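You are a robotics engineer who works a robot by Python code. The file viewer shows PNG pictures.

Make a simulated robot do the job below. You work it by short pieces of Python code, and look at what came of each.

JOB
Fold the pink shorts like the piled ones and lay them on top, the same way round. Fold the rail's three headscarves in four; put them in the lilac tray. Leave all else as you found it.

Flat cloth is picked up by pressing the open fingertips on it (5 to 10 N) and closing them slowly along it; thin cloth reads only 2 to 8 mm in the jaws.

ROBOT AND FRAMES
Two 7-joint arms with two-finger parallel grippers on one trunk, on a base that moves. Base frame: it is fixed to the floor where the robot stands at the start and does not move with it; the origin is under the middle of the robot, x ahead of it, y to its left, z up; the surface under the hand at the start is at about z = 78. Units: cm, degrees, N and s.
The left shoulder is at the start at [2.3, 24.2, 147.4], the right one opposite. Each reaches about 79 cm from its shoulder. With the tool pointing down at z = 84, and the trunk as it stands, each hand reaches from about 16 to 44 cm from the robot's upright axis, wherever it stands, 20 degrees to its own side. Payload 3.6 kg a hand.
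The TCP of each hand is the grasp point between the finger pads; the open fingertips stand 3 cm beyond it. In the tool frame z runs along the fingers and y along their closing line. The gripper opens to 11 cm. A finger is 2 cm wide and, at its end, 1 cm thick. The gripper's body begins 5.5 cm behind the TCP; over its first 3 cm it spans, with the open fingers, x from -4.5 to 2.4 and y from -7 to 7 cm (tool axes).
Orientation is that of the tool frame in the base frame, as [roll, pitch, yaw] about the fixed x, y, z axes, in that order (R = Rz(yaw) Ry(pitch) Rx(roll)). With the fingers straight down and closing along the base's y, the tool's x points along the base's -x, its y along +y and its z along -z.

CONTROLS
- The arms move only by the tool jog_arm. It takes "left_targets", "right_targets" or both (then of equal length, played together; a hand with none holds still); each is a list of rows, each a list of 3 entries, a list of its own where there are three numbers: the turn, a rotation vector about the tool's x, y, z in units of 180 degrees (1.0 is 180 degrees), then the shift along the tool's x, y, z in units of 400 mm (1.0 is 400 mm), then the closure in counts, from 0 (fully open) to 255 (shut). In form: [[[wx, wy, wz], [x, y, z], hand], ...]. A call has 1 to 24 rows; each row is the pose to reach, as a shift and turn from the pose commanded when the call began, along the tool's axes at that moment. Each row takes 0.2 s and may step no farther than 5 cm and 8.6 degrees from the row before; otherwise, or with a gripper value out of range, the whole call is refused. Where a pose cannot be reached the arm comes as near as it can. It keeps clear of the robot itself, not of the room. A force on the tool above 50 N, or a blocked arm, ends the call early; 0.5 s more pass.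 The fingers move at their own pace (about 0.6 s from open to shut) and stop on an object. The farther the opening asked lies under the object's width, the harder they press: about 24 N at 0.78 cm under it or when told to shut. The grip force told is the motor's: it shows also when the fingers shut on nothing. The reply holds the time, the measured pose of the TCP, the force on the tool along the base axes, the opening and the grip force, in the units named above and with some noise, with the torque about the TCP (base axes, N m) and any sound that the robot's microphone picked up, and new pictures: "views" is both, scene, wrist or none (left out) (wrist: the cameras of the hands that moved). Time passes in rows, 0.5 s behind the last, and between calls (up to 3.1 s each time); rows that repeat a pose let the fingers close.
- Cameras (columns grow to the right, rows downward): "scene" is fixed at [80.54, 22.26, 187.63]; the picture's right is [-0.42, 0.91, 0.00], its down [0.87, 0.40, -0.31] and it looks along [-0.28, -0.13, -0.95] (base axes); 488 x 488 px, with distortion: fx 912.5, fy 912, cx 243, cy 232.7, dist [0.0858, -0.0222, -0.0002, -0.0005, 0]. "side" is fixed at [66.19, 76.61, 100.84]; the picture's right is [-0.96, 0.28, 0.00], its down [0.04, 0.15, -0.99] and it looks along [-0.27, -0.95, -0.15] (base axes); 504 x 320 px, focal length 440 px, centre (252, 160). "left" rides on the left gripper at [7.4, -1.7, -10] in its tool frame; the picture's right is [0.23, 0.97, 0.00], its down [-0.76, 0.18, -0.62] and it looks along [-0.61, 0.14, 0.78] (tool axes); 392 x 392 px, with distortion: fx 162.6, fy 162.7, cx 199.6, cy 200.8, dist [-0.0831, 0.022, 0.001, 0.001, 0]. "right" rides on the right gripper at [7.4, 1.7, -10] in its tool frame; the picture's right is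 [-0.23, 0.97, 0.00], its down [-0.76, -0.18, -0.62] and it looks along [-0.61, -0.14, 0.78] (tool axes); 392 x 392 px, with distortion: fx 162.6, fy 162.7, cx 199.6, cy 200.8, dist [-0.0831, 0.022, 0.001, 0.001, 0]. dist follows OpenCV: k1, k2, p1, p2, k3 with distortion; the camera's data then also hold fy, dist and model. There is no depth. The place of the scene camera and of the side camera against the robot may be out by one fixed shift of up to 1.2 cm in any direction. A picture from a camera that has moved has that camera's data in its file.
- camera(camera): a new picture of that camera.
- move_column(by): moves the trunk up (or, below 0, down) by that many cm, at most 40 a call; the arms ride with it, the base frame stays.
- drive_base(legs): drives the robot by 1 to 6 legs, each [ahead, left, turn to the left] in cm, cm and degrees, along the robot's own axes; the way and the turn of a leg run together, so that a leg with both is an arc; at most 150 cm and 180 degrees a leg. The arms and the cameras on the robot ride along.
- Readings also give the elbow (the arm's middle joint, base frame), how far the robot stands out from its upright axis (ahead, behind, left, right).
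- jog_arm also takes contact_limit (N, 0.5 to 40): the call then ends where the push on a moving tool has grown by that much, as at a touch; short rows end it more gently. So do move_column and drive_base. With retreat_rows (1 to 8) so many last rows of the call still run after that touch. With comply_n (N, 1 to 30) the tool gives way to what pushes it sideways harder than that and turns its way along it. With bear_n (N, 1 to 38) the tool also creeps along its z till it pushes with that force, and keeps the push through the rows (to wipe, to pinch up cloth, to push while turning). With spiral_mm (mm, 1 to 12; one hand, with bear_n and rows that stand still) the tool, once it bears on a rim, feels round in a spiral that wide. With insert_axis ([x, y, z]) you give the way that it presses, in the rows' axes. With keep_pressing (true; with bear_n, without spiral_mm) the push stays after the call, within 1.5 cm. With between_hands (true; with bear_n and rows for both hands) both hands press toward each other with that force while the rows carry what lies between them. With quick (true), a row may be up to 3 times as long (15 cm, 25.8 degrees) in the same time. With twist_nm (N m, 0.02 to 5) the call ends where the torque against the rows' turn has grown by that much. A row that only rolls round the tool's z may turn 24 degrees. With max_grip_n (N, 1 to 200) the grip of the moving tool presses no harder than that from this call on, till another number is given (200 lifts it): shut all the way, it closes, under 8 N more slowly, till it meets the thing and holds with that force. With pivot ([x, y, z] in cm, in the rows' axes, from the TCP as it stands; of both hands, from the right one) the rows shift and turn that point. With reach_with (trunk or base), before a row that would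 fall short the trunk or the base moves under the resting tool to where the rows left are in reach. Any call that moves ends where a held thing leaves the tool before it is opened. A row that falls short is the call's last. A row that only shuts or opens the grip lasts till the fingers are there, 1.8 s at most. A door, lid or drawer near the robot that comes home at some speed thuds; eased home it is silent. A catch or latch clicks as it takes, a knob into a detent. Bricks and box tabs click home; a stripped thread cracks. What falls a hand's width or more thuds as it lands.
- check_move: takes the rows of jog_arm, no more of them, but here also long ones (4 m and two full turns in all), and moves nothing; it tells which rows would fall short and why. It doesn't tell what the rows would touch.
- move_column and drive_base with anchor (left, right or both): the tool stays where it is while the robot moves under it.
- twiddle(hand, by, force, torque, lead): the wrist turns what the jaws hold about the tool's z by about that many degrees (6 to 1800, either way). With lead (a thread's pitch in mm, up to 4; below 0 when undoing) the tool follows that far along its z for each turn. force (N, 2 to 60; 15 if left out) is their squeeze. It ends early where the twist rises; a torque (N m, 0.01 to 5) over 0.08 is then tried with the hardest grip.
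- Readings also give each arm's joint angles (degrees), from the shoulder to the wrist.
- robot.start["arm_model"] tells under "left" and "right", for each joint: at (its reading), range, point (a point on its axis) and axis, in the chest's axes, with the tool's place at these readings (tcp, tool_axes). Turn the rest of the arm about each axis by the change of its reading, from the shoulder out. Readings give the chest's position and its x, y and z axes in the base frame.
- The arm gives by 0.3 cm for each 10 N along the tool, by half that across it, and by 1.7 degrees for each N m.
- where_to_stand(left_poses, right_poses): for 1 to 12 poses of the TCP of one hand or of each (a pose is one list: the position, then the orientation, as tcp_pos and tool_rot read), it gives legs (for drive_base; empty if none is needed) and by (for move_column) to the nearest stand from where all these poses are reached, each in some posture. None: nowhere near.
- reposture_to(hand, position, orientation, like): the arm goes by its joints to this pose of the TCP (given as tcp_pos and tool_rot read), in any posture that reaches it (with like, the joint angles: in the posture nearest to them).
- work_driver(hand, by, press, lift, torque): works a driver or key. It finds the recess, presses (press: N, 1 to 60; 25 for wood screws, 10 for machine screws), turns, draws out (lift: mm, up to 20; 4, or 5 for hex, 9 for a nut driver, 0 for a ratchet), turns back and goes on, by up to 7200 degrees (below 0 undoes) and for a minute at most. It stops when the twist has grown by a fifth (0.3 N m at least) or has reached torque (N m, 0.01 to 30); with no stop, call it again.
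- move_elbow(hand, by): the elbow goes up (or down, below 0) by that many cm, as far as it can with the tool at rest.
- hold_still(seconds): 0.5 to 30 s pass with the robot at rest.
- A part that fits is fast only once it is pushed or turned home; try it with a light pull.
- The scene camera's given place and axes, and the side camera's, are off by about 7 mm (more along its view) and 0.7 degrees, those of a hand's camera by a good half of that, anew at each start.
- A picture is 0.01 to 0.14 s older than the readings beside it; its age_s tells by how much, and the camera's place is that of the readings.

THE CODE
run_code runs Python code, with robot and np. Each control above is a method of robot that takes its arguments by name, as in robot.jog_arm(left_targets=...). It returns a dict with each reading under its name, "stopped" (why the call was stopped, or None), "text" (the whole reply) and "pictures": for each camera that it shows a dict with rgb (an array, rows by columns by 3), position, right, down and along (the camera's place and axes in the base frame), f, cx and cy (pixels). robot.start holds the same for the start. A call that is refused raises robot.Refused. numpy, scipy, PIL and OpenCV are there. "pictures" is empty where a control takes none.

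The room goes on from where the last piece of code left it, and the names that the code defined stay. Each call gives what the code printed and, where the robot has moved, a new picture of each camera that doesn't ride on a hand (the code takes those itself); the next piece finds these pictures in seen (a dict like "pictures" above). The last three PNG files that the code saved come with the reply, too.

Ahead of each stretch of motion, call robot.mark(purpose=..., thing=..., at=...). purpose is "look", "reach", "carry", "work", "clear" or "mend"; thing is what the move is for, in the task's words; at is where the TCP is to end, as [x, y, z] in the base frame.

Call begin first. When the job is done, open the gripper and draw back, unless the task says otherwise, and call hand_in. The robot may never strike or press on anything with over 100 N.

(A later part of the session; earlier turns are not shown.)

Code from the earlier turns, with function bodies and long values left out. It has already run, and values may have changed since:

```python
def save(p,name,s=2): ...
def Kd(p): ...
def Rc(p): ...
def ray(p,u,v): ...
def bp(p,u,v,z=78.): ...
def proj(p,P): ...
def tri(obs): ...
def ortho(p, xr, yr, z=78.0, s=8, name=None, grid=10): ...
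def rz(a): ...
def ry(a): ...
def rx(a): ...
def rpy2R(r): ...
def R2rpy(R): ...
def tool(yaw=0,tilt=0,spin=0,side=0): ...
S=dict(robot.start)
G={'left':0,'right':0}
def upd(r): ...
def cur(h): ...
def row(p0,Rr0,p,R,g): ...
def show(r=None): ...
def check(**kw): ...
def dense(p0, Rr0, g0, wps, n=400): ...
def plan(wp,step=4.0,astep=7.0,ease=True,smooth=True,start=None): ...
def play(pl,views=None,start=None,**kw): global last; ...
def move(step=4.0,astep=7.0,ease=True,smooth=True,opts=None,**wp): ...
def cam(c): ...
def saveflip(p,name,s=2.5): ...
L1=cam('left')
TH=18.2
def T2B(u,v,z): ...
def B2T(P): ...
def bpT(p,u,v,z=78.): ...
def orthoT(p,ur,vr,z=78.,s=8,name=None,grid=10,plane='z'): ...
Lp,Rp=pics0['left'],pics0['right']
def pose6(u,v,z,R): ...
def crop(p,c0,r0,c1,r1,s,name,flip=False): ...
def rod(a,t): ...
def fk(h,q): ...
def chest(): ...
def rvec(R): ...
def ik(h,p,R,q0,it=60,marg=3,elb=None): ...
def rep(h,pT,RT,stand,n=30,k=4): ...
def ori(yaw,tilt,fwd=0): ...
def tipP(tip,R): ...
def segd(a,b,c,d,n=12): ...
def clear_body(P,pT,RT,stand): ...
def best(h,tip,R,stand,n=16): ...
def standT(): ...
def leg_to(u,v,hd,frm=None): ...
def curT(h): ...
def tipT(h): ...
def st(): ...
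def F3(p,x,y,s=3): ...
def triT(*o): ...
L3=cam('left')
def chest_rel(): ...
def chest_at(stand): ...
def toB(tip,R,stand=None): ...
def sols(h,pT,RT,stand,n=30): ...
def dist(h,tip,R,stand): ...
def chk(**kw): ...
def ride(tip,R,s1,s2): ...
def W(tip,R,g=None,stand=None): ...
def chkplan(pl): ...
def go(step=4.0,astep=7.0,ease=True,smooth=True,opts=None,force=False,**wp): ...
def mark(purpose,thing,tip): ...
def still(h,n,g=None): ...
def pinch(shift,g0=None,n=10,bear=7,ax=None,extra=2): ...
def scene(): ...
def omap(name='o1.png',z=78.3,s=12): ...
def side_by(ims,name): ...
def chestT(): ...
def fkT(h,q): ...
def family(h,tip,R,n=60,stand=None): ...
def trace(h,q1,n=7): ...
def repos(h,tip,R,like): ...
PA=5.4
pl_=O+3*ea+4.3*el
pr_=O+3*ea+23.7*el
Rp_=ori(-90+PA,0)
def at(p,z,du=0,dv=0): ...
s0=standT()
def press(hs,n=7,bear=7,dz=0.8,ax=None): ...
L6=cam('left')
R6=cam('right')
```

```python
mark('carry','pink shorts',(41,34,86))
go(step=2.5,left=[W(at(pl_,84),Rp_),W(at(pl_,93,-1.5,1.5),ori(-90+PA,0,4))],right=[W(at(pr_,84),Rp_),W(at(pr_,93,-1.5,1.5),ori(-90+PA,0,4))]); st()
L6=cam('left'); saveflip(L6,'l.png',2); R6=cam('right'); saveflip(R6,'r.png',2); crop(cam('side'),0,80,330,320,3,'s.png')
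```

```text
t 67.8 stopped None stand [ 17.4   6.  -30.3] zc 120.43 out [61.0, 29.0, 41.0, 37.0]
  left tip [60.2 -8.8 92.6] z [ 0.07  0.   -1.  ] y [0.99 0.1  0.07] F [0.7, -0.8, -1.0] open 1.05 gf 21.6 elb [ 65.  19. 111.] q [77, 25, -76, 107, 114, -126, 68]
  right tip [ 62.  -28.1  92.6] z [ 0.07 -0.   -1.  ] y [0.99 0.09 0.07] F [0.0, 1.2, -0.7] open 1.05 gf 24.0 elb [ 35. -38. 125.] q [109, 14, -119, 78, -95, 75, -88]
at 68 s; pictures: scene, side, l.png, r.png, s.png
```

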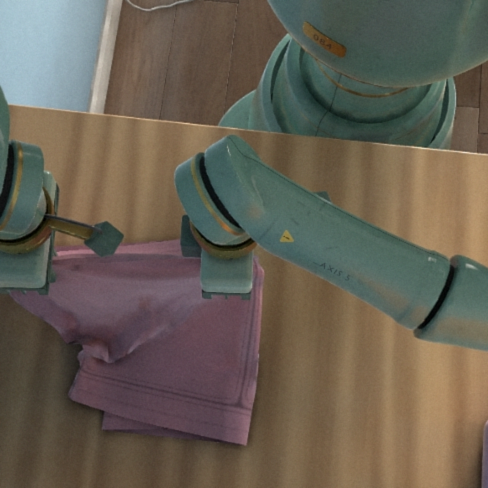

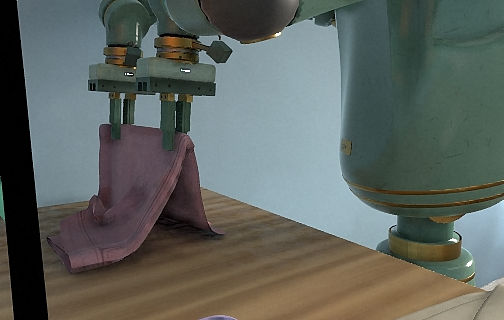

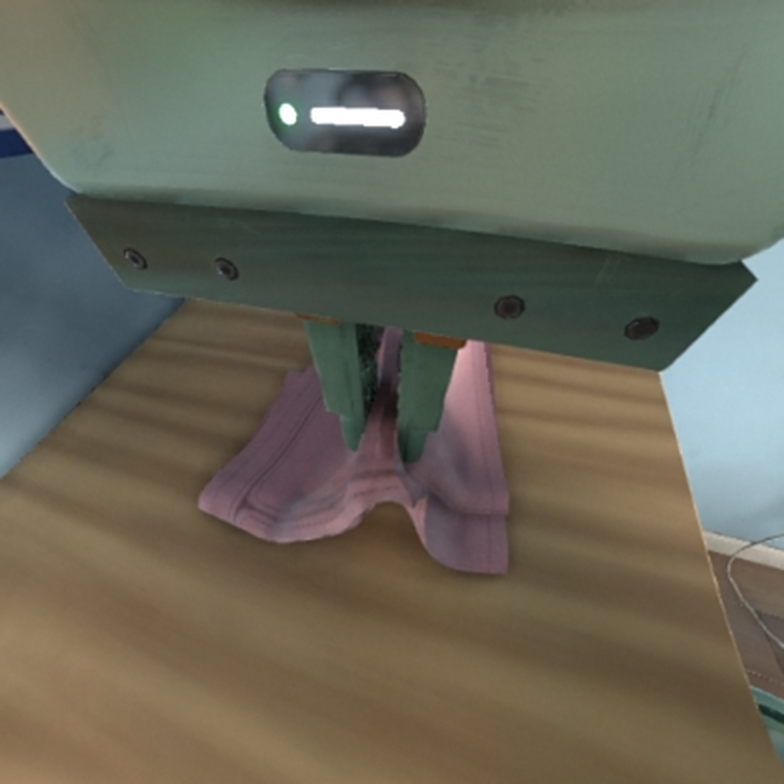

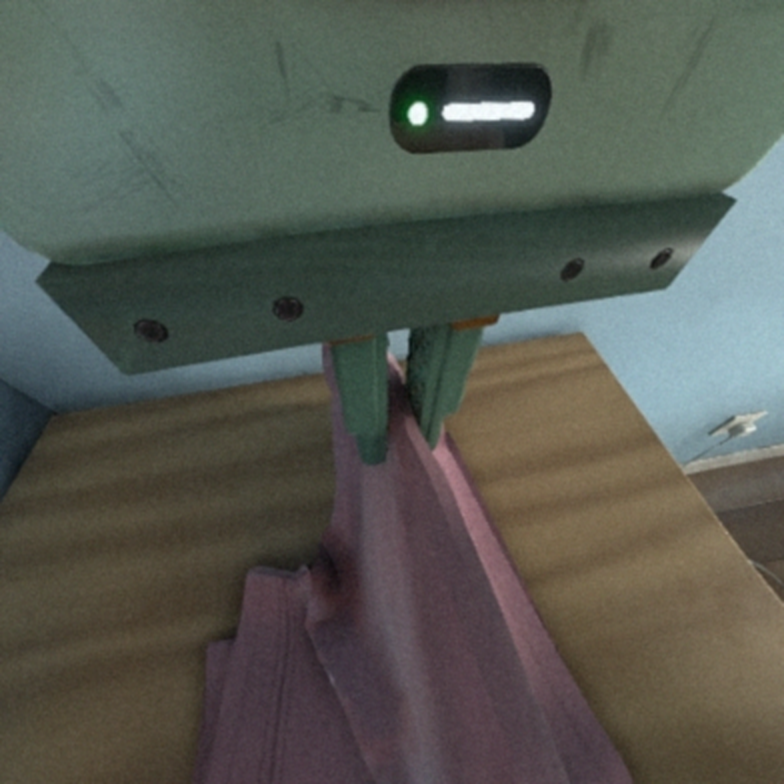

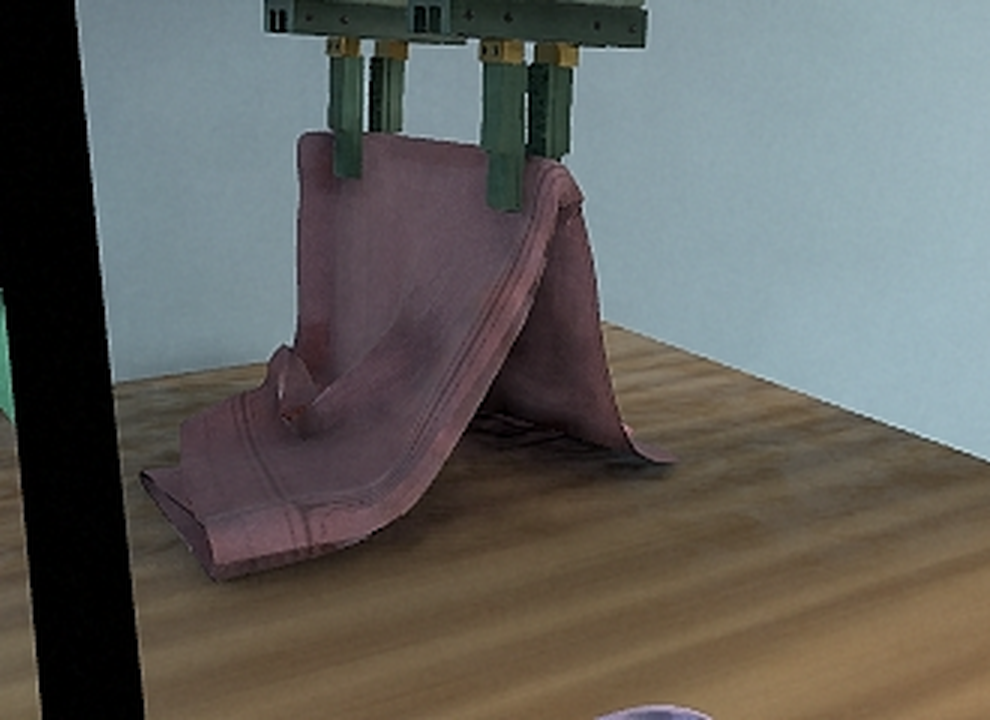

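```python
go(step=3,left=[W(at(pl_,99,-3,7),ori(-90+PA,0,10))],right=[W(at(pr_,99,-3,7),ori(-90+PA,0,10))]); st()
r=upd(robot.move_column(by=11)); st(); print(S['chest position'],S['chest axes'])
save(cam('side'),'s.png',2)
for S3 in [(1,44,0),(3,44,0),(-1,44,0)]:
  print(S3,chk(left=[((65,53.5,109),ori(-90,0,25),S3),((55,53.5,96),ori(-90,0,40),S3),((41,53.5,84),ori(-90,0,55),S3),((36,53.5,88),ori(-90,0,55),S3)],
          right=[((65,34.1,109),ori(-90,0,25),S3),((55,34.1,96),ori(-90,0,40),S3),((41,34.1,84),ori(-90,0,55),S3),((36,34.1,88),ori(-90,0,55),S3)]))
```

```text
t 69.3 stopped None stand [ 17.4   6.  -30.3] zc 120.43 out [56.0, 29.0, 45.0, 37.0]
  left tip [58.7 -3.4 99. ] z [ 0.17 -0.   -0.98] y [0.98 0.09 0.17] F [0.4, -0.7, -1.1] open 1.05 gf 20.9 elb [ 67.  23. 117.] q [90, 34, -81, 125, 125, -128, 80]
  right tip [ 60.5 -22.6  99. ] z [ 0.17 -0.   -0.99] y [0.98 0.09 0.17] F [-0.1, 0.7, -1.1] open 1.05 gf 23.9 elb [ 34. -38. 130.] q [118, 16, -115, 93, -99, 74, -73]
t 71.3 stopped None stand [ 17.4   6.  -30.3] zc 131.42 out [56.0, 29.0, 45.0, 37.0]
  left tip [ 58.7  -3.4 109.9] z [ 0.17 -0.   -0.98] y [0.98 0.09 0.17] F [0.4, -0.9, -1.1] open 1.05 gf 21.1 elb [ 64.  24. 137.] q [107, 32, -104, 119, 118, -99, 62]
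  right tip [ 60.6 -22.6 109.9] z [ 0.18 -0.   -0.98] y [0.98 0.09 0.18] F [-0.9, 0.7, -1.1] open 1.05 gf 24.5 elb [ 32. -36. 139.] q [110, 15, -113, 86, -101, 77, -79]
[17.0, 10.87, 131.42] [[0.9772, -0.2041, -0.0588], [0.2044, 0.9789, -0.0001], [0.0575, -0.0119, 0.9983]]
(1, 44, 0) right hand would fall short: row 3, 4 (row 3: joint 3, 5 at its end (1 is at the shoulder); short by 16.9 cm and 13.0 degrees; another posture of the arm reaches the last pose; with reach_with the robot looks for a place from which the rows are in reach)
(3, 44, 0) right hand would fall short: row 3, 4 (row 3: joint 3, 5 at its end (1 is at the shoulder); short by 17.7 cm and 14.0 degrees; another posture of the arm reaches the last pose; with reach_with the robot looks for a place from which the rows are in reach)
(-1, 44, 0) right hand would fall short: row 3, 4 (row 3: joint 3, 5 at its end (1 is at the shoulder); short by 15.8 cm and 13.0 degrees; another posture of the arm reaches the last pose; with reach_with the robot looks for a place from which the rows are in reach)
at 72 s; pictures: scene, side, s.png
```

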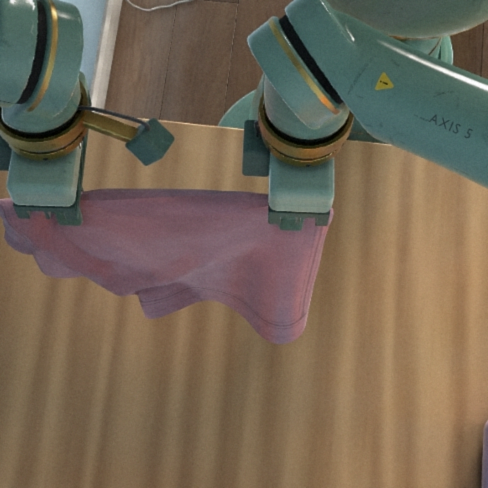

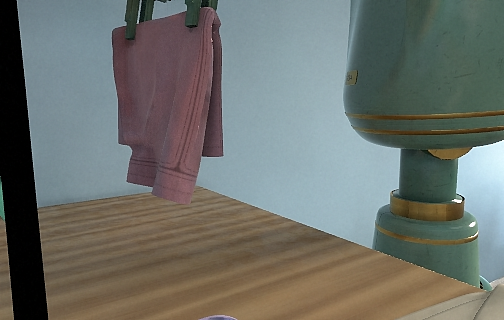

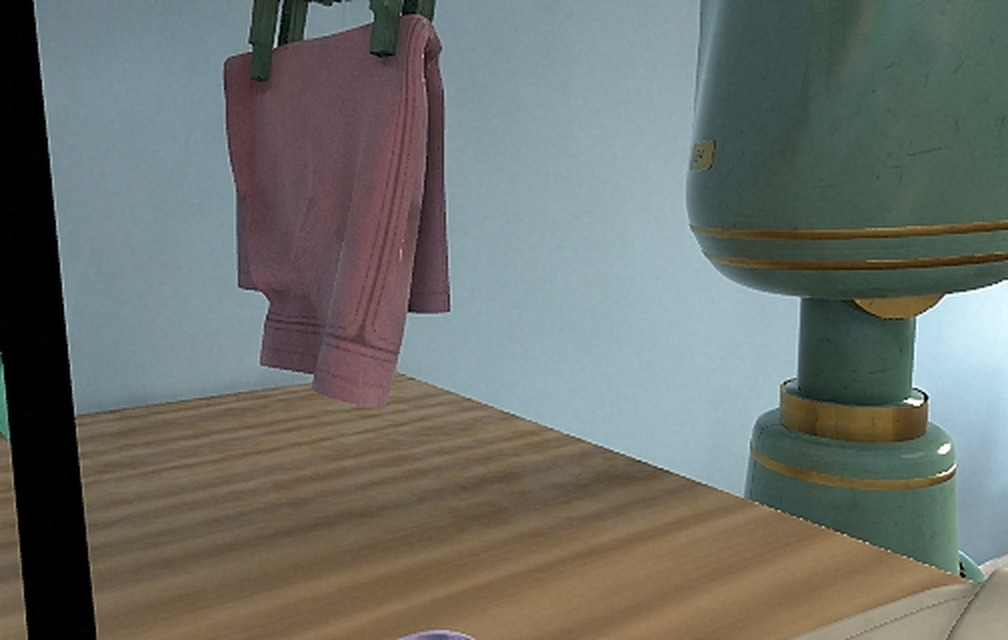

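```python
def laychk(S3,fw=(25,40,55),uend=41):
    return chk(left=[((65,53.5,109),ori(-90,0,fw[0]),S3),((55,53.5,96),ori(-90,0,fw[1]),S3),((uend,53.5,84),ori(-90,0,fw[2]),S3),((uend-5,53.5,88),ori(-90,0,fw[2]),S3)],
          right=[((65,34.1,109),ori(-90,0,fw[0]),S3),((55,34.1,96),ori(-90,0,fw[1]),S3),((uend,34.1,84),ori(-90,0,fw[2]),S3),((uend-5,34.1,88),ori(-90,0,fw[2]),S3)])
for S3 in [(0,44,0),(0,30,0),(0,55,0),(0,55,-20),(0,30,20),(-8,44,0),(0,44,-25),(0,44,20)]:
    for fw in ((25,40,55),(20,30,40)):
        print(S3,fw,laychk(S3,fw)[:260].replace('\n',' | '))
for q,P in family('right',(41,34.1,84),ori(-90,0,55),60,stand=(0,44,0)): print(q.round(0),P[3].round(0))
```

```text
(0, 44, 0) (25, 40, 55) right hand would fall short: row 3, 4 (row 3: joint 3, 5 at its end (1 is at the shoulder); short by 16.4 cm and 13.0 degrees; another posture of the arm reaches the last pose; with reach_with the robot looks for a place from which the rows are in reach)
(0, 44, 0) (20, 30, 40) right hand would fall short: row 3, 4 (row 3: joint 3, 5 at its end (1 is at the shoulder); short by 8.8 cm and 6.0 degrees; another posture of the arm reaches the last pose; with reach_with the robot looks for a place from which the rows are in reach)
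(0, 30, 0) (25, 40, 55) right hand would fall short: row 3, 4 (row 3: joint 3, 5 at its end (1 is at the shoulder); short by 7.9 cm and 7.0 degrees; another posture of the arm reaches the last pose; with reach_with the robot looks for a place from which the rows are in reach)
(0, 30, 0) (20, 30, 40) every row is in reach
(0, 55, 0) (25, 40, 55) right hand would fall short: row 3, 4 (row 3: joint 5 at its end (1 is at the shoulder); short by 19.4 cm and 15.0 degrees; another posture of the arm reaches the last pose; with reach_with the robot looks for a place from which the rows are in reach)
(0, 55, 0) (20, 30, 40) right hand would fall short: row 3, 4 (row 3: joint 5 at its end (1 is at the shoulder); short by 12.7 cm and 7.0 degrees; another posture of the arm reaches the last pose; with reach_with the robot looks for a place from which the rows are in reach)
(0, 55, -20) (25, 40, 55) right hand would fall short: row 3, 4 (row 3: joint 5 at its end (1 is at the shoulder); short by 15.5 cm and 12.0 degrees; another posture of the arm reaches the last pose; with reach_with the robot looks for a place from which the rows are in reach)
(0, 55, -20) (20, 30, 40) right hand would fall short: row 1, 3, 4 (row 1: the arm is stretched; short by 1.7 cm and 2.0 degrees; another posture of the arm reaches the last pose; with reach_with the robot looks for a place from which the rows are in reach)
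(0, 30, 20) (25, 40, 55) right hand would fall short: row 3, 4 (row 3: joint 3, 5 at its end (1 is at the shoulder); short by 12.1 cm and 10.0 degrees; another posture of the arm reaches the last pose; with reach_with the robot looks for a place from which the rows are in reach)
(0, 30, 20) (20, 30, 40) left hand would fall short: row 1 (row 1: the arm is stretched; short by 1.8 cm and 3.0 degrees; another posture of the arm reaches the last pose; with reach_with the robot looks for a place from which the rows are in reach) | right hand would fall short: row 3,
(-8, 44, 0) (25, 40, 55) left hand would fall short: row 1 (row 1: the arm is stretched; short by 1.4 cm and 2.0 degrees; another posture of the arm reaches the last pose; with reach_with the robot looks for a place from which the rows are in reach) | right hand would fall short: row 1,
(-8, 44, 0) (20, 30, 40) left hand would fall short: row 1 (row 1: the arm is stretched; short by 3.2 cm and 4.0 degrees; another posture of the arm reaches the last pose; with reach_with the robot looks for a place from which the rows are in reach) | right hand would fall short: row 1,
(0, 44, -25) (25, 40, 55) right hand would fall short: row 1, 2, 3, 4 (row 1: joint 2 at its end (1 is at the shoulder); short by 4.9 cm and 4.0 degrees; another posture of the arm reaches the last pose; with reach_with the robot looks for a place from which the rows are in reach)
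(0, 44, -25) (20, 30, 40) right hand would fall short: row 1, 2, 3, 4 (row 1: joint 2 at its end (1 is at the shoulder); short by 6.6 cm and 4.0 degrees; another posture of the arm reaches the last pose; with reach_with the robot looks for a place from which the rows are in reach)
(0, 44, 20) (25, 40, 55) left hand would fall short: row 1 (row 1: joint 2 at its end (1 is at the shoulder); short by 2.4 cm and 4.0 degrees; another posture of the arm reaches the last pose; with reach_with the robot looks for a place from which the rows are in reach) | right hand wou
(0, 44, 20) (20, 30, 40) left hand would fall short: row 1, 2 (row 1: joint 2 at its end (1 is at the shoulder); short by 4.1 cm and 7.0 degrees; another posture of the arm reaches the last pose; with reach_with the robot looks for a place from which the rows are in reach) | right hand 
[-10.   8. -35. 103. -27. -55. 157.] [ -0.  17. 100.]
[ -8.  10. -37. 103. 123.  57. -49.] [  1.  16. 100.]
[-10.   7. -34. 103. -27. -54. 157.] [ -0.  18. 100.]
[-12.   5. -31. 103. 125.  52. -55.] [ -1.  19. 101.]
[ -6.  13. -41. 103. 123.  60. -46.] [  2.  15. 101.]
[ -4.  15. -43. 103. -24. -62. 169.] [  3.  14. 101.]
[ -4.  15. -43. 103. -24. -62. 169.] [  3.  14. 101.]
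[-15.  -1. -25. 103. 127.  46. -62.] [ -3.  22. 101.]
[-17.  -7. -20. 103. -28. -41. 132.] [ -4.  25. 102.]
[-18.  -9. -18. 103. -28. -39. 128.] [ -4.  26. 102.]
[  7.  23. -59. 103. 122.  73. -35.] [  8.  10. 102.]
[ 10.  25. -63. 103. 122.  76. -33.] [  9.   9. 102.]
[  12.   26.  -65.  103.  -14.  -78. -168.] [ 10.   9. 103.]
[ 15.  27. -69. 103. 123.  79. -30.] [ 11.   8. 103.]
[-20. -18. -10. 103. -22. -32. 110.] [ -5.  30. 103.]
[-21. -20.  -9. 103. -21. -31. 106.] [ -5.  31. 104.]
[-21. -20.  -9. 103. -21. -31. 106.] [ -5.  31. 104.]
[-21. -20.  -9. 103. -21. -31. 106.] [ -5.  31. 104.]
[-21. -20.  -9. 103. -21. -31. 106.] [ -5.  31. 104.]
[  22.   29.  -78.  103.   -7.  -85. -156.] [ 14.   8. 104.]
[  25.   29.  -81.  103.   -6.  -86. -153.] [ 15.   7. 105.]
[  27.   29.  -84.  103.   -4.  -87. -151.] [ 16.   7. 105.]
[ 29.  30. -86. 103. 125.  89. -21.] [ 17.   7. 106.]
[  30.   30.  -88.  103.   -2.  -89. -147.] [ 17.   7. 106.]
[  34.   30.  -93.  103.    1.  -91. -143.] [ 19.   7. 107.]
[ 37.  29. -97. 103. 127.  93. -16.] [ 20.   7. 107.]
[  39.   29. -100.  103.    5.  -94. -137.] [ 21.   8. 108.]
[  41.   29. -102.  103.  128.   95.  -13.] [ 22.   8. 108.]
[  48.   27. -111.  103.   11.  -99. -127.] [ 24.   8. 110.]
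[  49.   27. -112.  103.   12.  -99. -126.] [ 25.   9. 110.]
[  53.   25. -116.  103.   15. -100. -122.] [ 26.   9. 111.]
[  60.   21. -126.  103.   21. -103. -113.] [ 28.  11. 113.]
[  69.   14. -138.  103.   30. -105. -100.] [ 31.  15. 116.]
[  72.    9. -144.  103.   34. -105.  -94.] [ 32.  17. 118.]
at 77 s; pictures: scene, side
```

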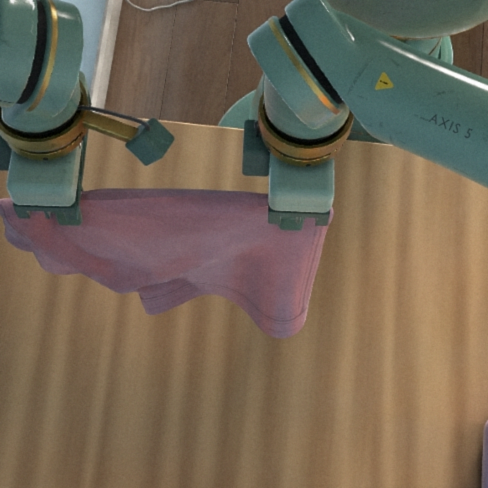

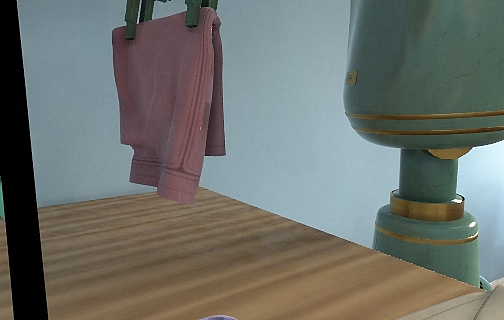

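```python
for S3 in [(0,30,0),(-3,30,0),(-3,26,0),(-3,34,-8),(-3,30,-8),(-4,26,8)]:
    for fw in ((35,42,45),(35,45,50)):
        print(S3,fw,laychk(S3,fw)[:230].replace('\n',' | '))
for S3 in [(-3,30,0),(-3,34,-8)]:
  for q,P in family('right',(41,34.1,84),ori(-90,0,45),40,stand=S3)[::3]: print(S3,q.round(0),P[3].round(0))
```

```text
(0, 30, 0) (35, 42, 45) right hand would fall short: row 3, 4 (row 3: joint 3, 5 at its end (1 is at the shoulder); short by 3.0 cm and 1.0 degrees; another posture of the arm reaches the last pose; with reach_with the robot looks for a place from which 
(0, 30, 0) (35, 45, 50) right hand would fall short: row 3, 4 (row 3: joint 3, 5 at its end (1 is at the shoulder); short by 6.9 cm and 2.0 degrees; another posture of the arm reaches the last pose; with reach_with the robot looks for a place from which 
(-3, 30, 0) (35, 42, 45) right hand would fall short: row 3, 4 (row 3: joint 3, 5 at its end (1 is at the shoulder); short by 1.3 cm and 1.0 degrees; another posture of the arm reaches the last pose; with reach_with the robot looks for a place from which 
(-3, 30, 0) (35, 45, 50) right hand would fall short: row 3, 4 (row 3: joint 3, 5 at its end (1 is at the shoulder); short by 5.6 cm and 2.0 degrees; another posture of the arm reaches the last pose; with reach_with the robot looks for a place from which 
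(-3, 26, 0) (35, 42, 45) right hand would fall short: row 4 (row 4: joint 2, 5 at its end (1 is at the shoulder); short by 1.1 cm and 1.0 degrees; another posture of the arm reaches the last pose; with reach_with the robot looks for a place from which the
(-3, 26, 0) (35, 45, 50) right hand would fall short: row 3, 4 (row 3: joint 2, 3, 5 at its end (1 is at the shoulder); short by 2.9 cm and 1.0 degrees; another posture of the arm reaches the last pose; with reach_with the robot looks for a place from whi
(-3, 34, -8) (35, 42, 45) right hand would fall short: row 3, 4 (row 3: joint 3, 5 at its end (1 is at the shoulder); short by 3.3 cm and 1.0 degrees; another posture of the arm reaches the last pose; with reach_with the robot looks for a place from which 
(-3, 34, -8) (35, 45, 50) right hand would fall short: row 3, 4 (row 3: joint 3, 5 at its end (1 is at the shoulder); short by 7.1 cm and 2.0 degrees; another posture of the arm reaches the last pose; with reach_with the robot looks for a place from which 
(-3, 30, -8) (35, 42, 45) right hand would fall short: row 1, 3, 4 (row 1: joint 2 at its end (1 is at the shoulder); short by 2.0 cm and 3.0 degrees; another posture of the arm reaches the last pose; with reach_with the robot looks for a place from which 
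(-3, 30, -8) (35, 45, 50) right hand would fall short: row 1, 3, 4 (row 1: joint 2 at its end (1 is at the shoulder); short by 2.0 cm and 3.0 degrees; another posture of the arm reaches the last pose; with reach_with the robot looks for a place from which 
(-4, 26, 8) (35, 42, 45) every row is in reach
(-4, 26, 8) (35, 45, 50) right hand would fall short: row 3, 4 (row 3: joint 3, 5 at its end (1 is at the shoulder); short by 3.0 cm and 1.0 degrees; another posture of the arm reaches the last pose; with reach_with the robot looks for a place from which 
(-3, 30, 0) [ 10.  -7. -49.  83. -15. -77. 169.] [  7.  12. 101.]
(-3, 30, 0) [ 10.  -7. -49.  83. -14. -77. 169.] [  7.  12. 101.]
(-3, 30, 0) [  2. -16. -36.  83. 118.  67. -62.] [  3.  16. 102.]
(-3, 30, 0) [ -1. -20. -31.  83. 116.  62. -65.] [  1.  18. 102.]
(-3, 30, 0) [  25.    2.  -70.   83.    4.  -89. -169.] [ 14.   8. 103.]
(-3, 30, 0) [ 37.   5. -86.  83. 141.  93. -30.] [ 19.   6. 105.]
(-3, 30, 0) [  57.    2. -111.   83.   36.  -94. -132.] [ 26.   8. 112.]
(-3, 34, -8) [ 10.  -6. -50.  84. -12. -72. 160.] [  4.  15. 101.]
(-3, 34, -8) [ 15.  -2. -58.  84.  -6. -76. 169.] [  6.  12. 101.]
(-3, 34, -8) [ -2. -20. -31.  84. 123.  58. -74.] [ -1.  22. 102.]
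(-3, 34, -8) [ -2. -20. -31.  84. -26. -58. 137.] [ -1.  22. 102.]
(-3, 34, -8) [ -2. -20. -31.  84. 123.  58. -74.] [ -1.  22. 102.]
(-3, 34, -8) [ 30.   4. -77.  84. 139.  84. -40.] [ 13.   8. 104.]
(-3, 34, -8) [ 42.   5. -93.  84. 148.  88. -27.] [ 18.   7. 107.]
(-3, 34, -8) [  54.    3. -107.   84.  157.   88.  -15.] [ 22.   8. 111.]
at 77 s; pictures: scene, side
```

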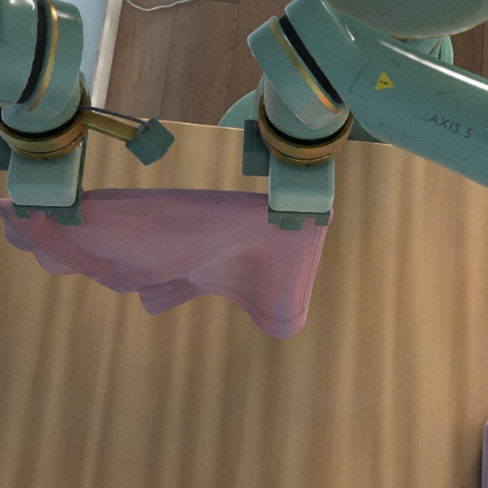

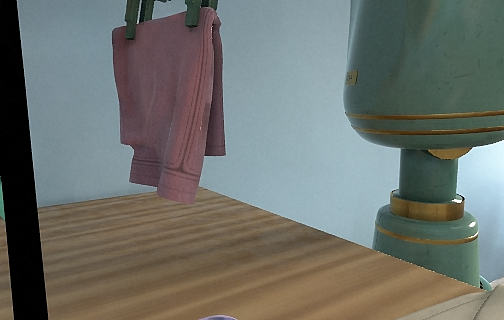

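```python
S3=(-4,27,7)
r=upd(robot.drive_base(legs=[leg_to(*S3)])); st()
L7=cam('left'); R7=cam('right')
print(laychk(None,(40,43,45),40.5))
saveflip(L7,'l.png',2.5); saveflip(R7,'r.png',2.5)
```

```text
t 79.8 stopped None stand [-4.6 27.8  6.8] zc 131.44 out [56.0, 30.0, 45.0, 37.0]
  left tip [ 34.1  44.8 110. ] z [ 0.14  0.1  -0.98] y [0.73 0.66 0.18] F [1.2, -0.5, -1.2] open 1.01 gf 19.9 elb [ 22.  70. 137.] q [107, 32, -104, 119, 118, -99, 62]
  right tip [ 47.1  30.5 109.9] z [ 0.14  0.11 -0.98] y [0.73 0.66 0.18] F [-1.0, 0.5, -1.0] open 1.01 gf 23.1 elb [ 33.   3. 139.] q [110, 15, -113, 86, -100, 77, -79]
every row is in reach
at 80 s; pictures: scene, side, l.png, r.png
```

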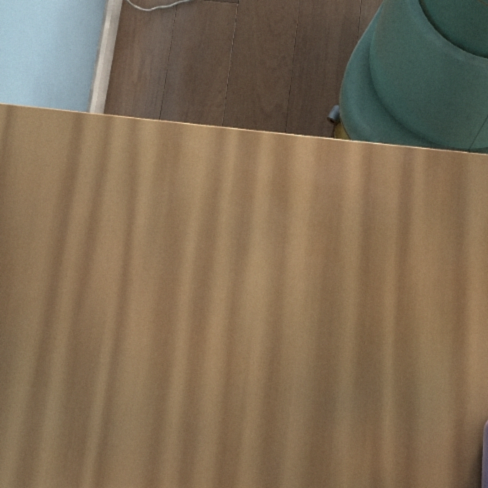

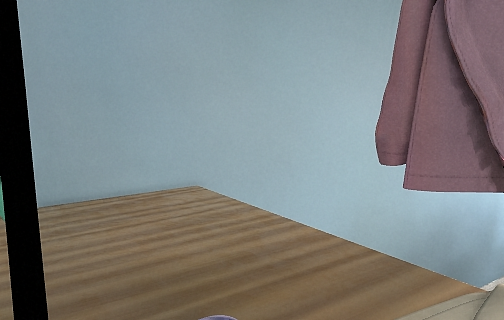

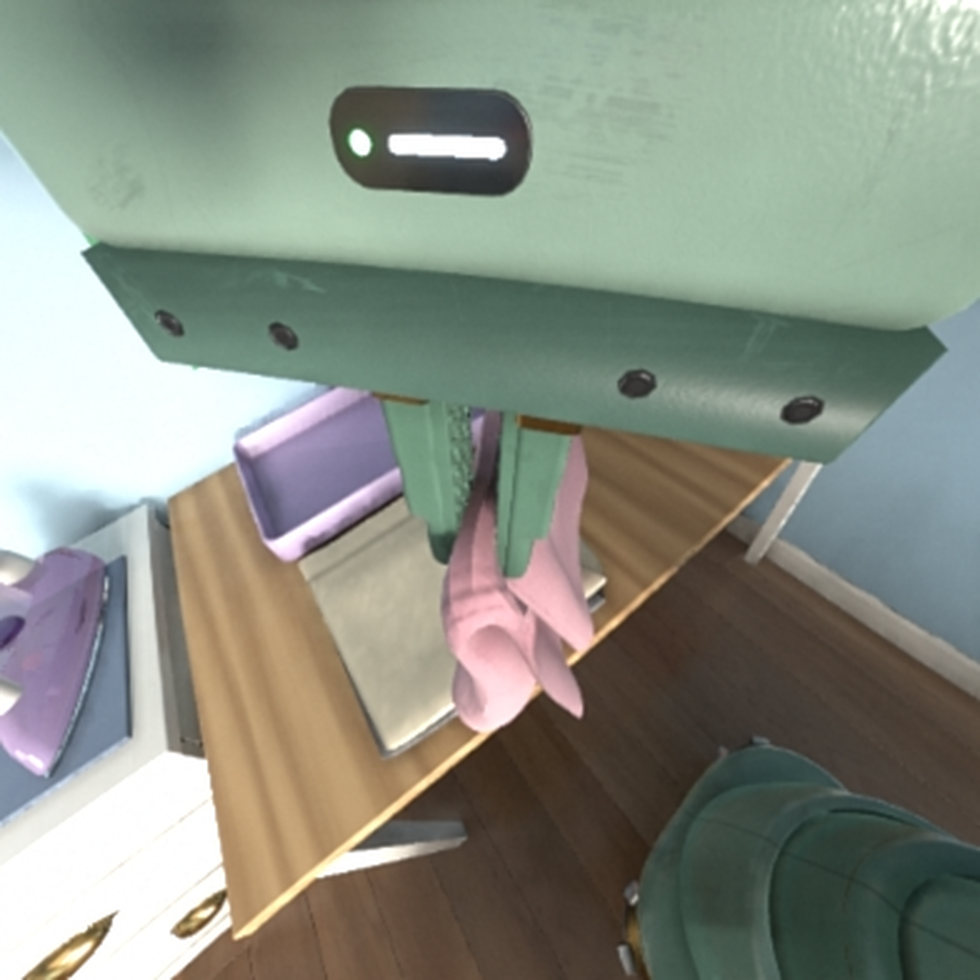

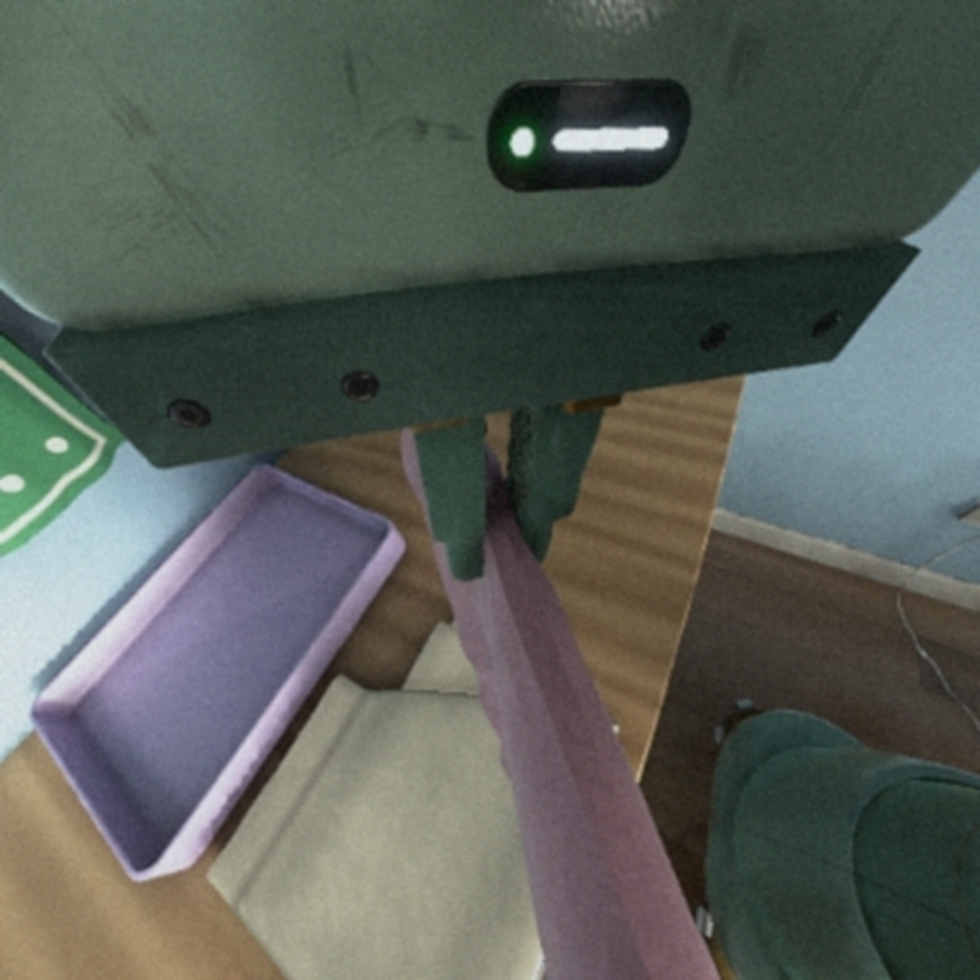

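```python
print('far-left',triT(F3(L7,300,566,2.5),F3(R7,207,878,2.5),(Lp,933/2.5,510/2.5),F3(L1,322,845)))
print('far-right',triT(F3(R7,340,673,2.5),(Lp,748/2.5,527/2.5),F3(L1,466,917),F3(L3,319,862)))
print('near-right',triT(F3(L7,607,580,2.5),(Lp,722/2.5,213/2.5)))
for z in (80.5,81.5): print('near-left',bpT(*F3(L7,385,750,2.5),z))
print('hem',triT(F3(R7,440,622,2.5),F3(L3,492,1037),F3(L1,524,1042)))
print('tray NL',triT(F3(L7,268,548,2.5),F3(R7,135,878,2.5)),'NR',triT(F3(R7,392,523,2.5),F3(L3,640,795)))
def pair(c,ang,half=9.7):
    d=np.array([-np.sin(np.radians(ang)),np.cos(np.radians(ang)),0]); c=np.array(c,float); return c+half*d,c-half*d
cL,cR=tipT('left'),tipT('right'); c0=(cL+cR)/2; a0=np.degrees(np.arctan2(cR[0]-cL[0],cL[1]-cR[1])); print(c0,a0,np.linalg.norm(cL-cR))
wl,wr=[],[]
for c,a,f in [((c0+np.array([61,44.2,109.5]))/2,a0/2,25),((61,44.2,109.5),0,40)]:
    l,r_=pair(c,a,9.65); Rw=rz(a)@ori(-90,0,f); wl.append(W(l,Rw)); wr.append(W(r_,Rw))
go(step=2.5,astep=5,left=wl,right=wr); st()
L8=cam('left'); R8=cam('right'); saveflip(L8,'l.png',2.5); saveflip(R8,'r.png',2.5)
```

```text
far-left (array([65.3, 58.4, 80.3]), array([0.41, 0.08, 0.53, 0.75]))
far-right (array([65.2, 38.8, 81.1]), array([0.36, 0.22, 0.38, 0.19]))
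near-right (array([38.9, 30.3, 80.8]), array([0.13, 0.13]))
near-left [39.3 58.  80.5]
near-left [38.9 57.7 81.5]
hem (array([59.9, 29.2, 77.8]), array([0.35, 0.23, 0.15]))
tray NL (array([71.2, 61.8, 80.3]), array([0.23, 0.23])) NR (array([68.5, 22.8, 84.2]), array([0.04, 0.04]))
[ 40.57804906  37.67138854 109.95698752] 42.25350185653934 19.340701081671014
t 83.6 stopped None stand [-4.6 27.8  6.8] zc 131.44 out [70.0, 30.0, 45.0, 30.0]
  left tip [ 60.9  53.9 109.5] z [ 0.64 -0.   -0.77] y [0.77 0.   0.64] F [0.3, -0.3, -1.2] open 1.03 gf 20.5 elb [ 23.  70. 129.] q [88, 32, -90, 78, 75, -66, -23]
  right tip [ 61.   34.6 109.5] z [ 0.64 -0.01 -0.77] y [0.77 0.   0.64] F [-0.3, 0.9, -0.5] open 1.03 gf 23.5 elb [ 33.  11. 135.] q [103, -1, -118, 64, -130, 70, -25]
at 84 s; pictures: scene, side, l.png, r.png
```

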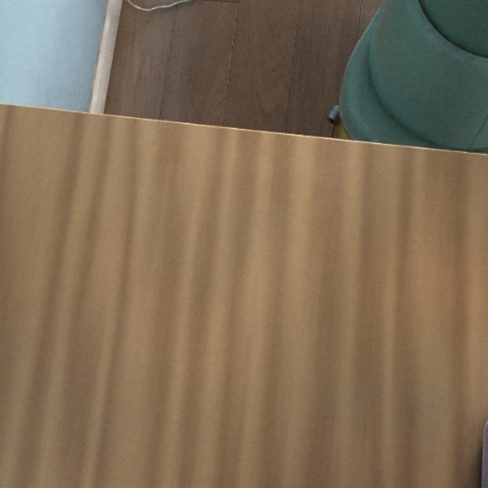

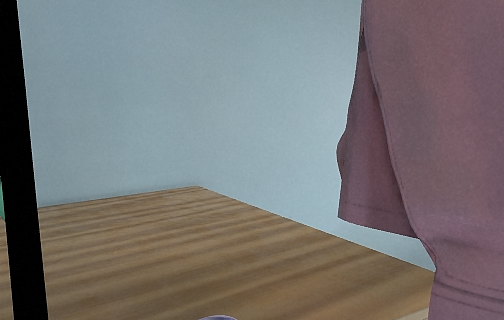

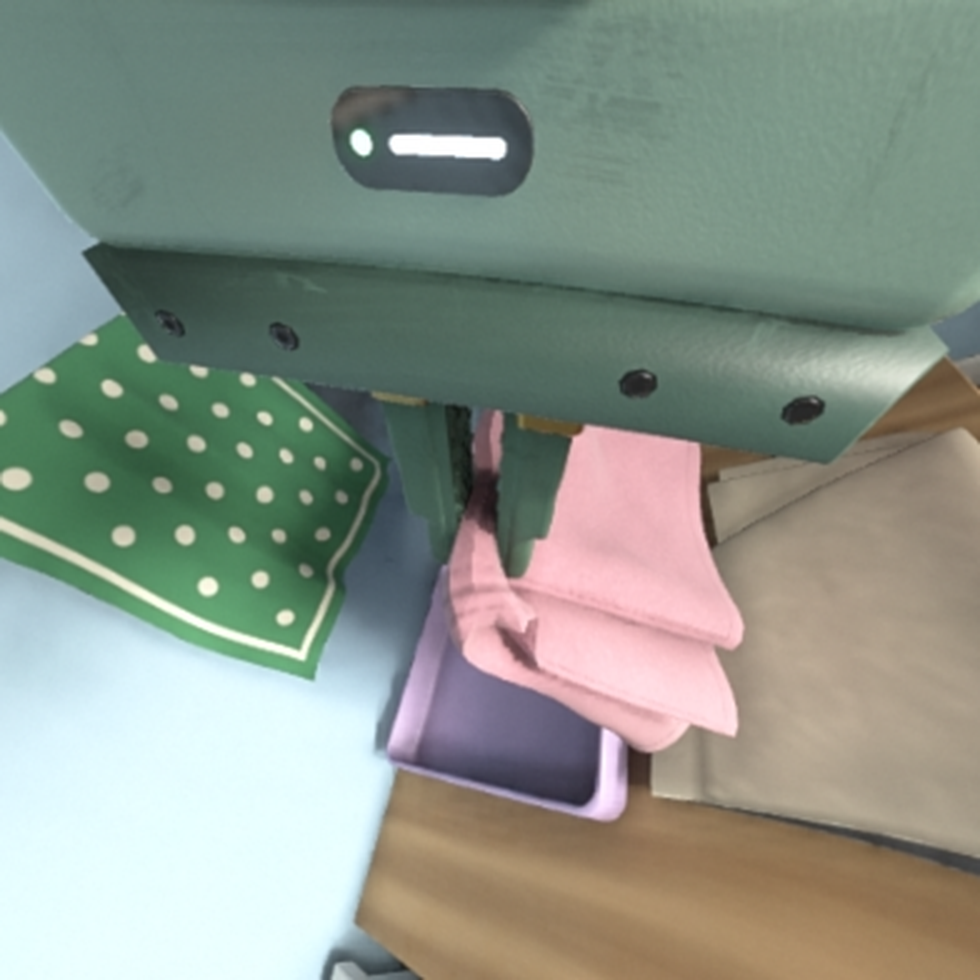

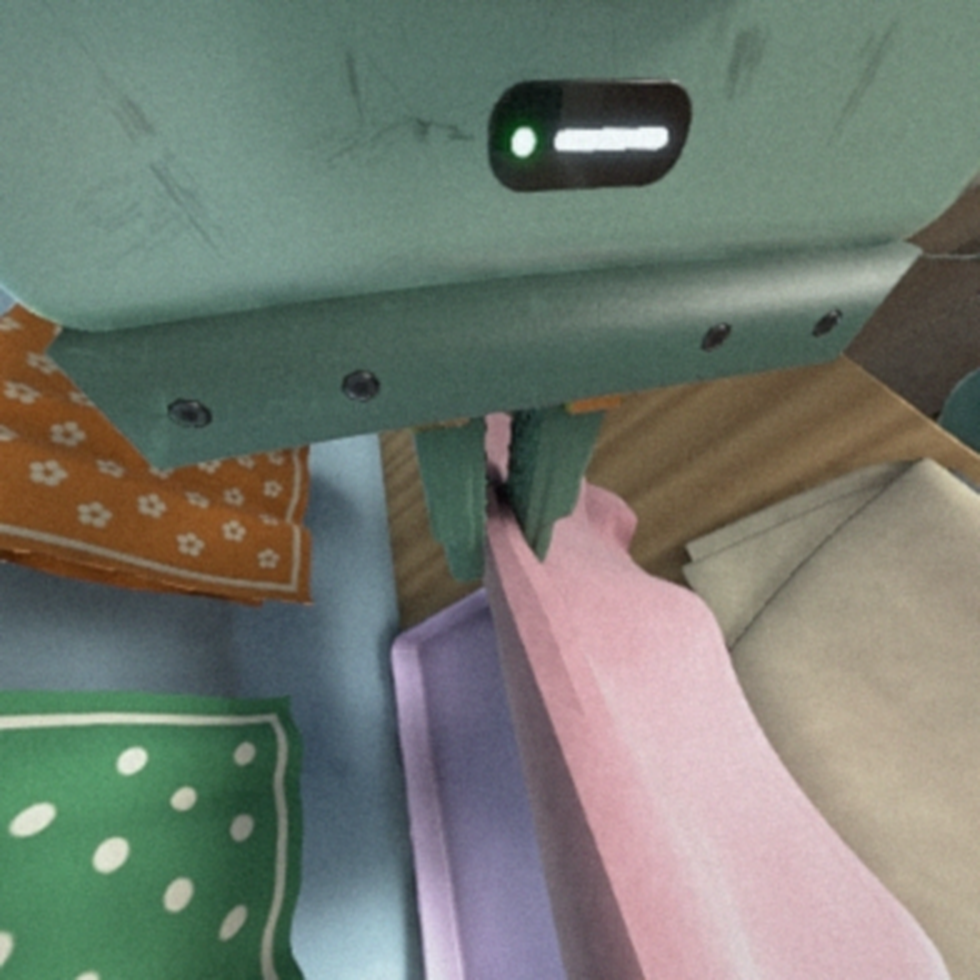

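```python
for n,xy,z in [('hem1 inner',(740,645),92.5),('hem2 inner',(736,735),92.5),('hem mid',(698,480),92.5),('waist crease',(660,750),86),('waist',(690,725),86)]: print(n,bpT(*F3(L8,*xy,2.5),z))
for xy in [(635,520),(700,600),(760,740),(930,950)]: print('hem R',bpT(*F3(R8,*xy,2.5),92.5))
sdn=cam('side')
print(triT(F3(R8,615,495,2.5),(sdn,339,217)))
for xy,v in (((339,217),26),((437,255),37),((432,310),37)):
    r_=rz(-TH)@ray(sdn,*xy); o=B2T(sdn['position']); print((o+r_*(v-o[1])/r_[1]).round(1))
```

```text
hem1 inner [56.  52.  92.5]
hem2 inner [56.8 56.5 92.5]
hem mid [57.3 39.4 92.5]
waist crease [63.  56.7 86. ]
waist [61. 55. 86.]
hem R [58.6 29.4 92.5]
hem R [57.4 36.1 92.5]
hem R [58.2 43.7 92.5]
hem R [56.6 50.9 92.5]
(array([59.5, 25.5, 90. ]), array([0.05, 0.05]))
[59.9 26.  90.2]
[62.5 37.  90.8]
[62.7 37.  87.2]
at 87 s; pictures: none, as the robot has not moved
```

```python
def pairW(L,half=9.65,g=None):
    wl,wr=[],[]
    for c,a,f in L:
        l,r_=pair(c,a,half); Rw=rz(a)@ori(-90,0,f); wl.append(W(l,Rw,g)); wr.append(W(r_,Rw,g))
    return dict(left=wl,right=wr)
VC=44.5
go(step=2,**pairW([((66,VC,107),0,42),((66,VC,100),0,44),((63,VC,98.4),0,44),((57,VC,97.6),0,44)])); st()
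L8=cam('left'); R8=cam('right'); saveflip(L8,'l.png',2.5); saveflip(R8,'r.png',2.5)
```

```text
t 90.1 stopped None stand [-4.6 27.8  6.8] zc 131.46 out [66.0, 30.0, 47.0, 30.0]
  left tip [57.  54.2 97.6] z [ 0.7   0.   -0.72] y [ 0.72 -0.    0.7 ] F [0.2, -0.1, -0.7] open 1.03 gf 20.3 elb [ 20.  71. 122.] q [73, 36, -92, 84, 48, -56, -11]
  right tip [56.9 34.9 97.6] z [ 0.69  0.01 -0.72] y [ 0.72 -0.    0.69] F [-0.3, 0.7, -0.7] open 1.01 gf 23.6 elb [ 33.  12. 129.] q [92, -3, -126, 69, -148, 66, -2]
at 90 s; pictures: scene, side, l.png, r.png
```

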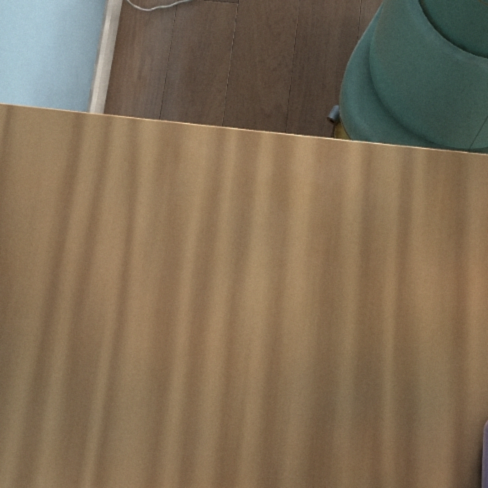

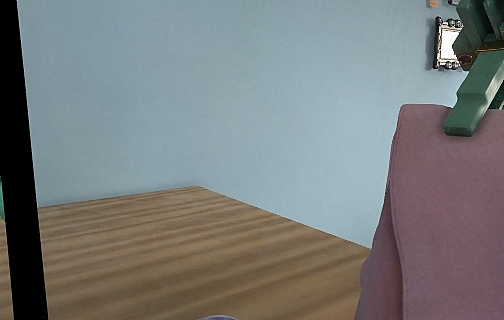

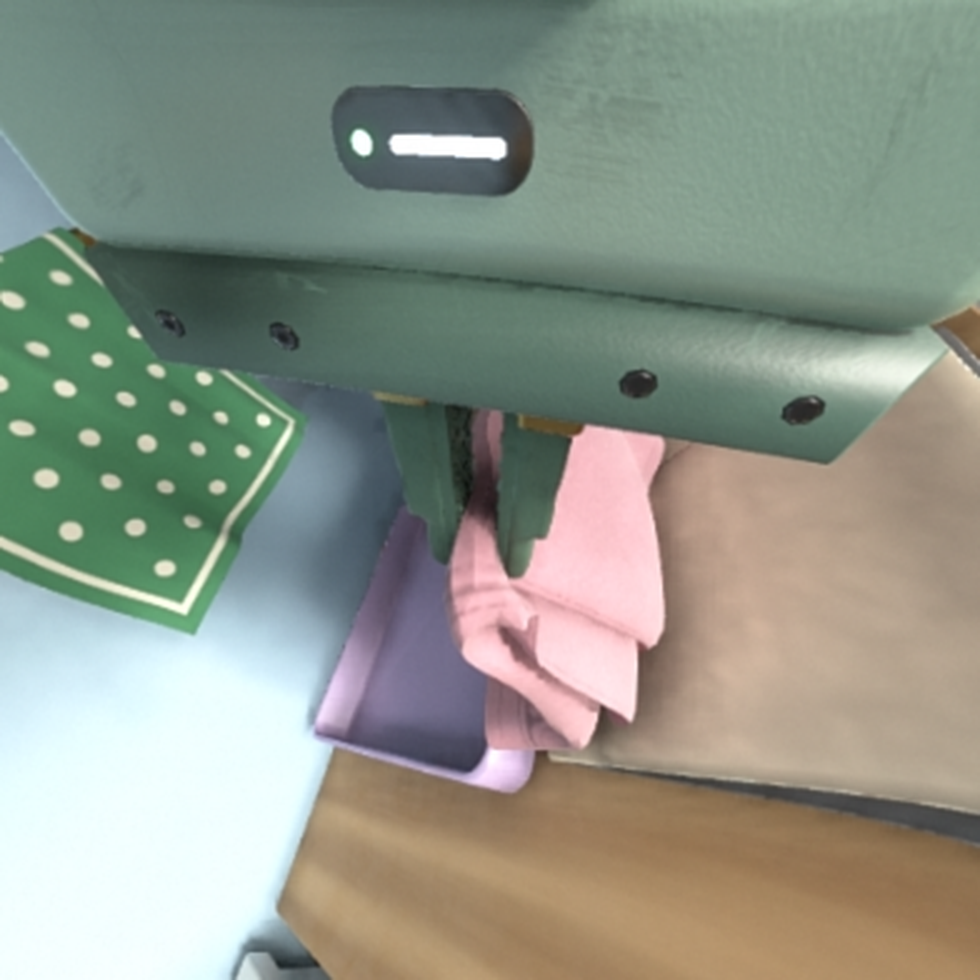

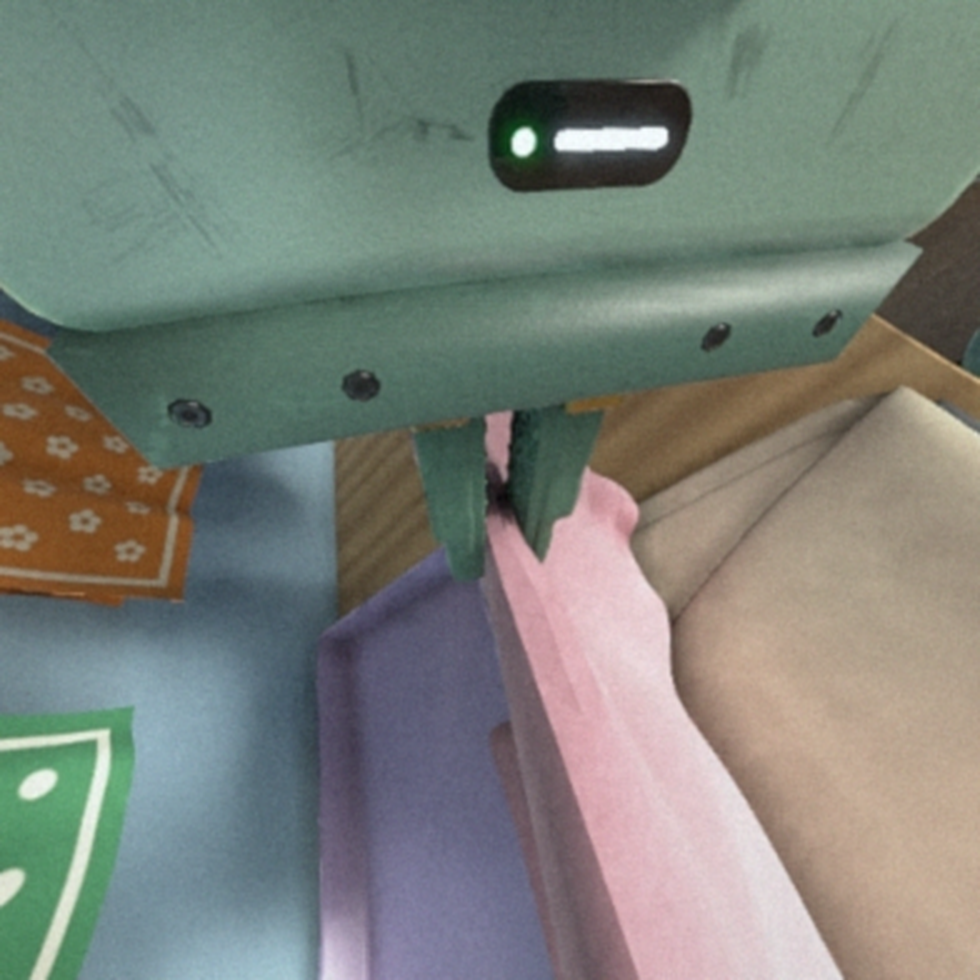

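```python
for n,xy,z in [('hem1 inner',(655,647),81.2),('hem2 inner',(632,722),81.2),('hem mid',(650,490),81.2),('hem',(662,445),81.2),('waist crease bend',(585,745),81.5),('waist',(490,745),83.5),('pile FL',(552,757),81)]: print(n,bpT(*F3(L8,*xy,2.5),z))
for xy in [(635,520),(670,640),(690,720),(820,950)]: print('hem R',bpT(*F3(R8,*xy,2.5),81))
for fw in (45,48,52):
    print(fw,chkplan(plan(pairW([((53,VC,93),0,45),((47,VC,87.5),0,45),((41.3,VC,84),0,fw),((36,VC,86),0,fw)]),2)))
```

```text
hem1 inner [58.  52.4 81.2]
hem2 inner [59.4 56.7 81.2]
hem mid [58.  40.1 81.2]
hem [56.8 35.7 81.2]
waist crease bend [62.2 58.2 81.5]
waist [68.  59.2 83.5]
pile FL [64.9 59.1 81. ]
hem R [55.6 30.1 81. ]
hem R [57.2 38.1 81. ]
hem R [58.2 42.4 81. ]
hem R [57.4 51.5 81. ]
45 every row is in reach
48 right hand would fall short: row 12, 13, 14, 15 (row 12: joint 3, 5 at its end (1 is at the shoulder); short by 2.0 cm and 1.0 degrees; another posture of the arm reaches the last pose; with reach_with the robot looks for a place from which the rows are in reach)
52 right hand would fall short: row 11, 12, 13, 14, 15 (row 11: joint 3, 5 at its end (1 is at the shoulder); short by 2.1 cm and 3.0 degrees; another posture of the arm reaches the last pose; with reach_with the robot looks for a place from which the rows are in reach)
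at 91 s; pictures: scene, side
```

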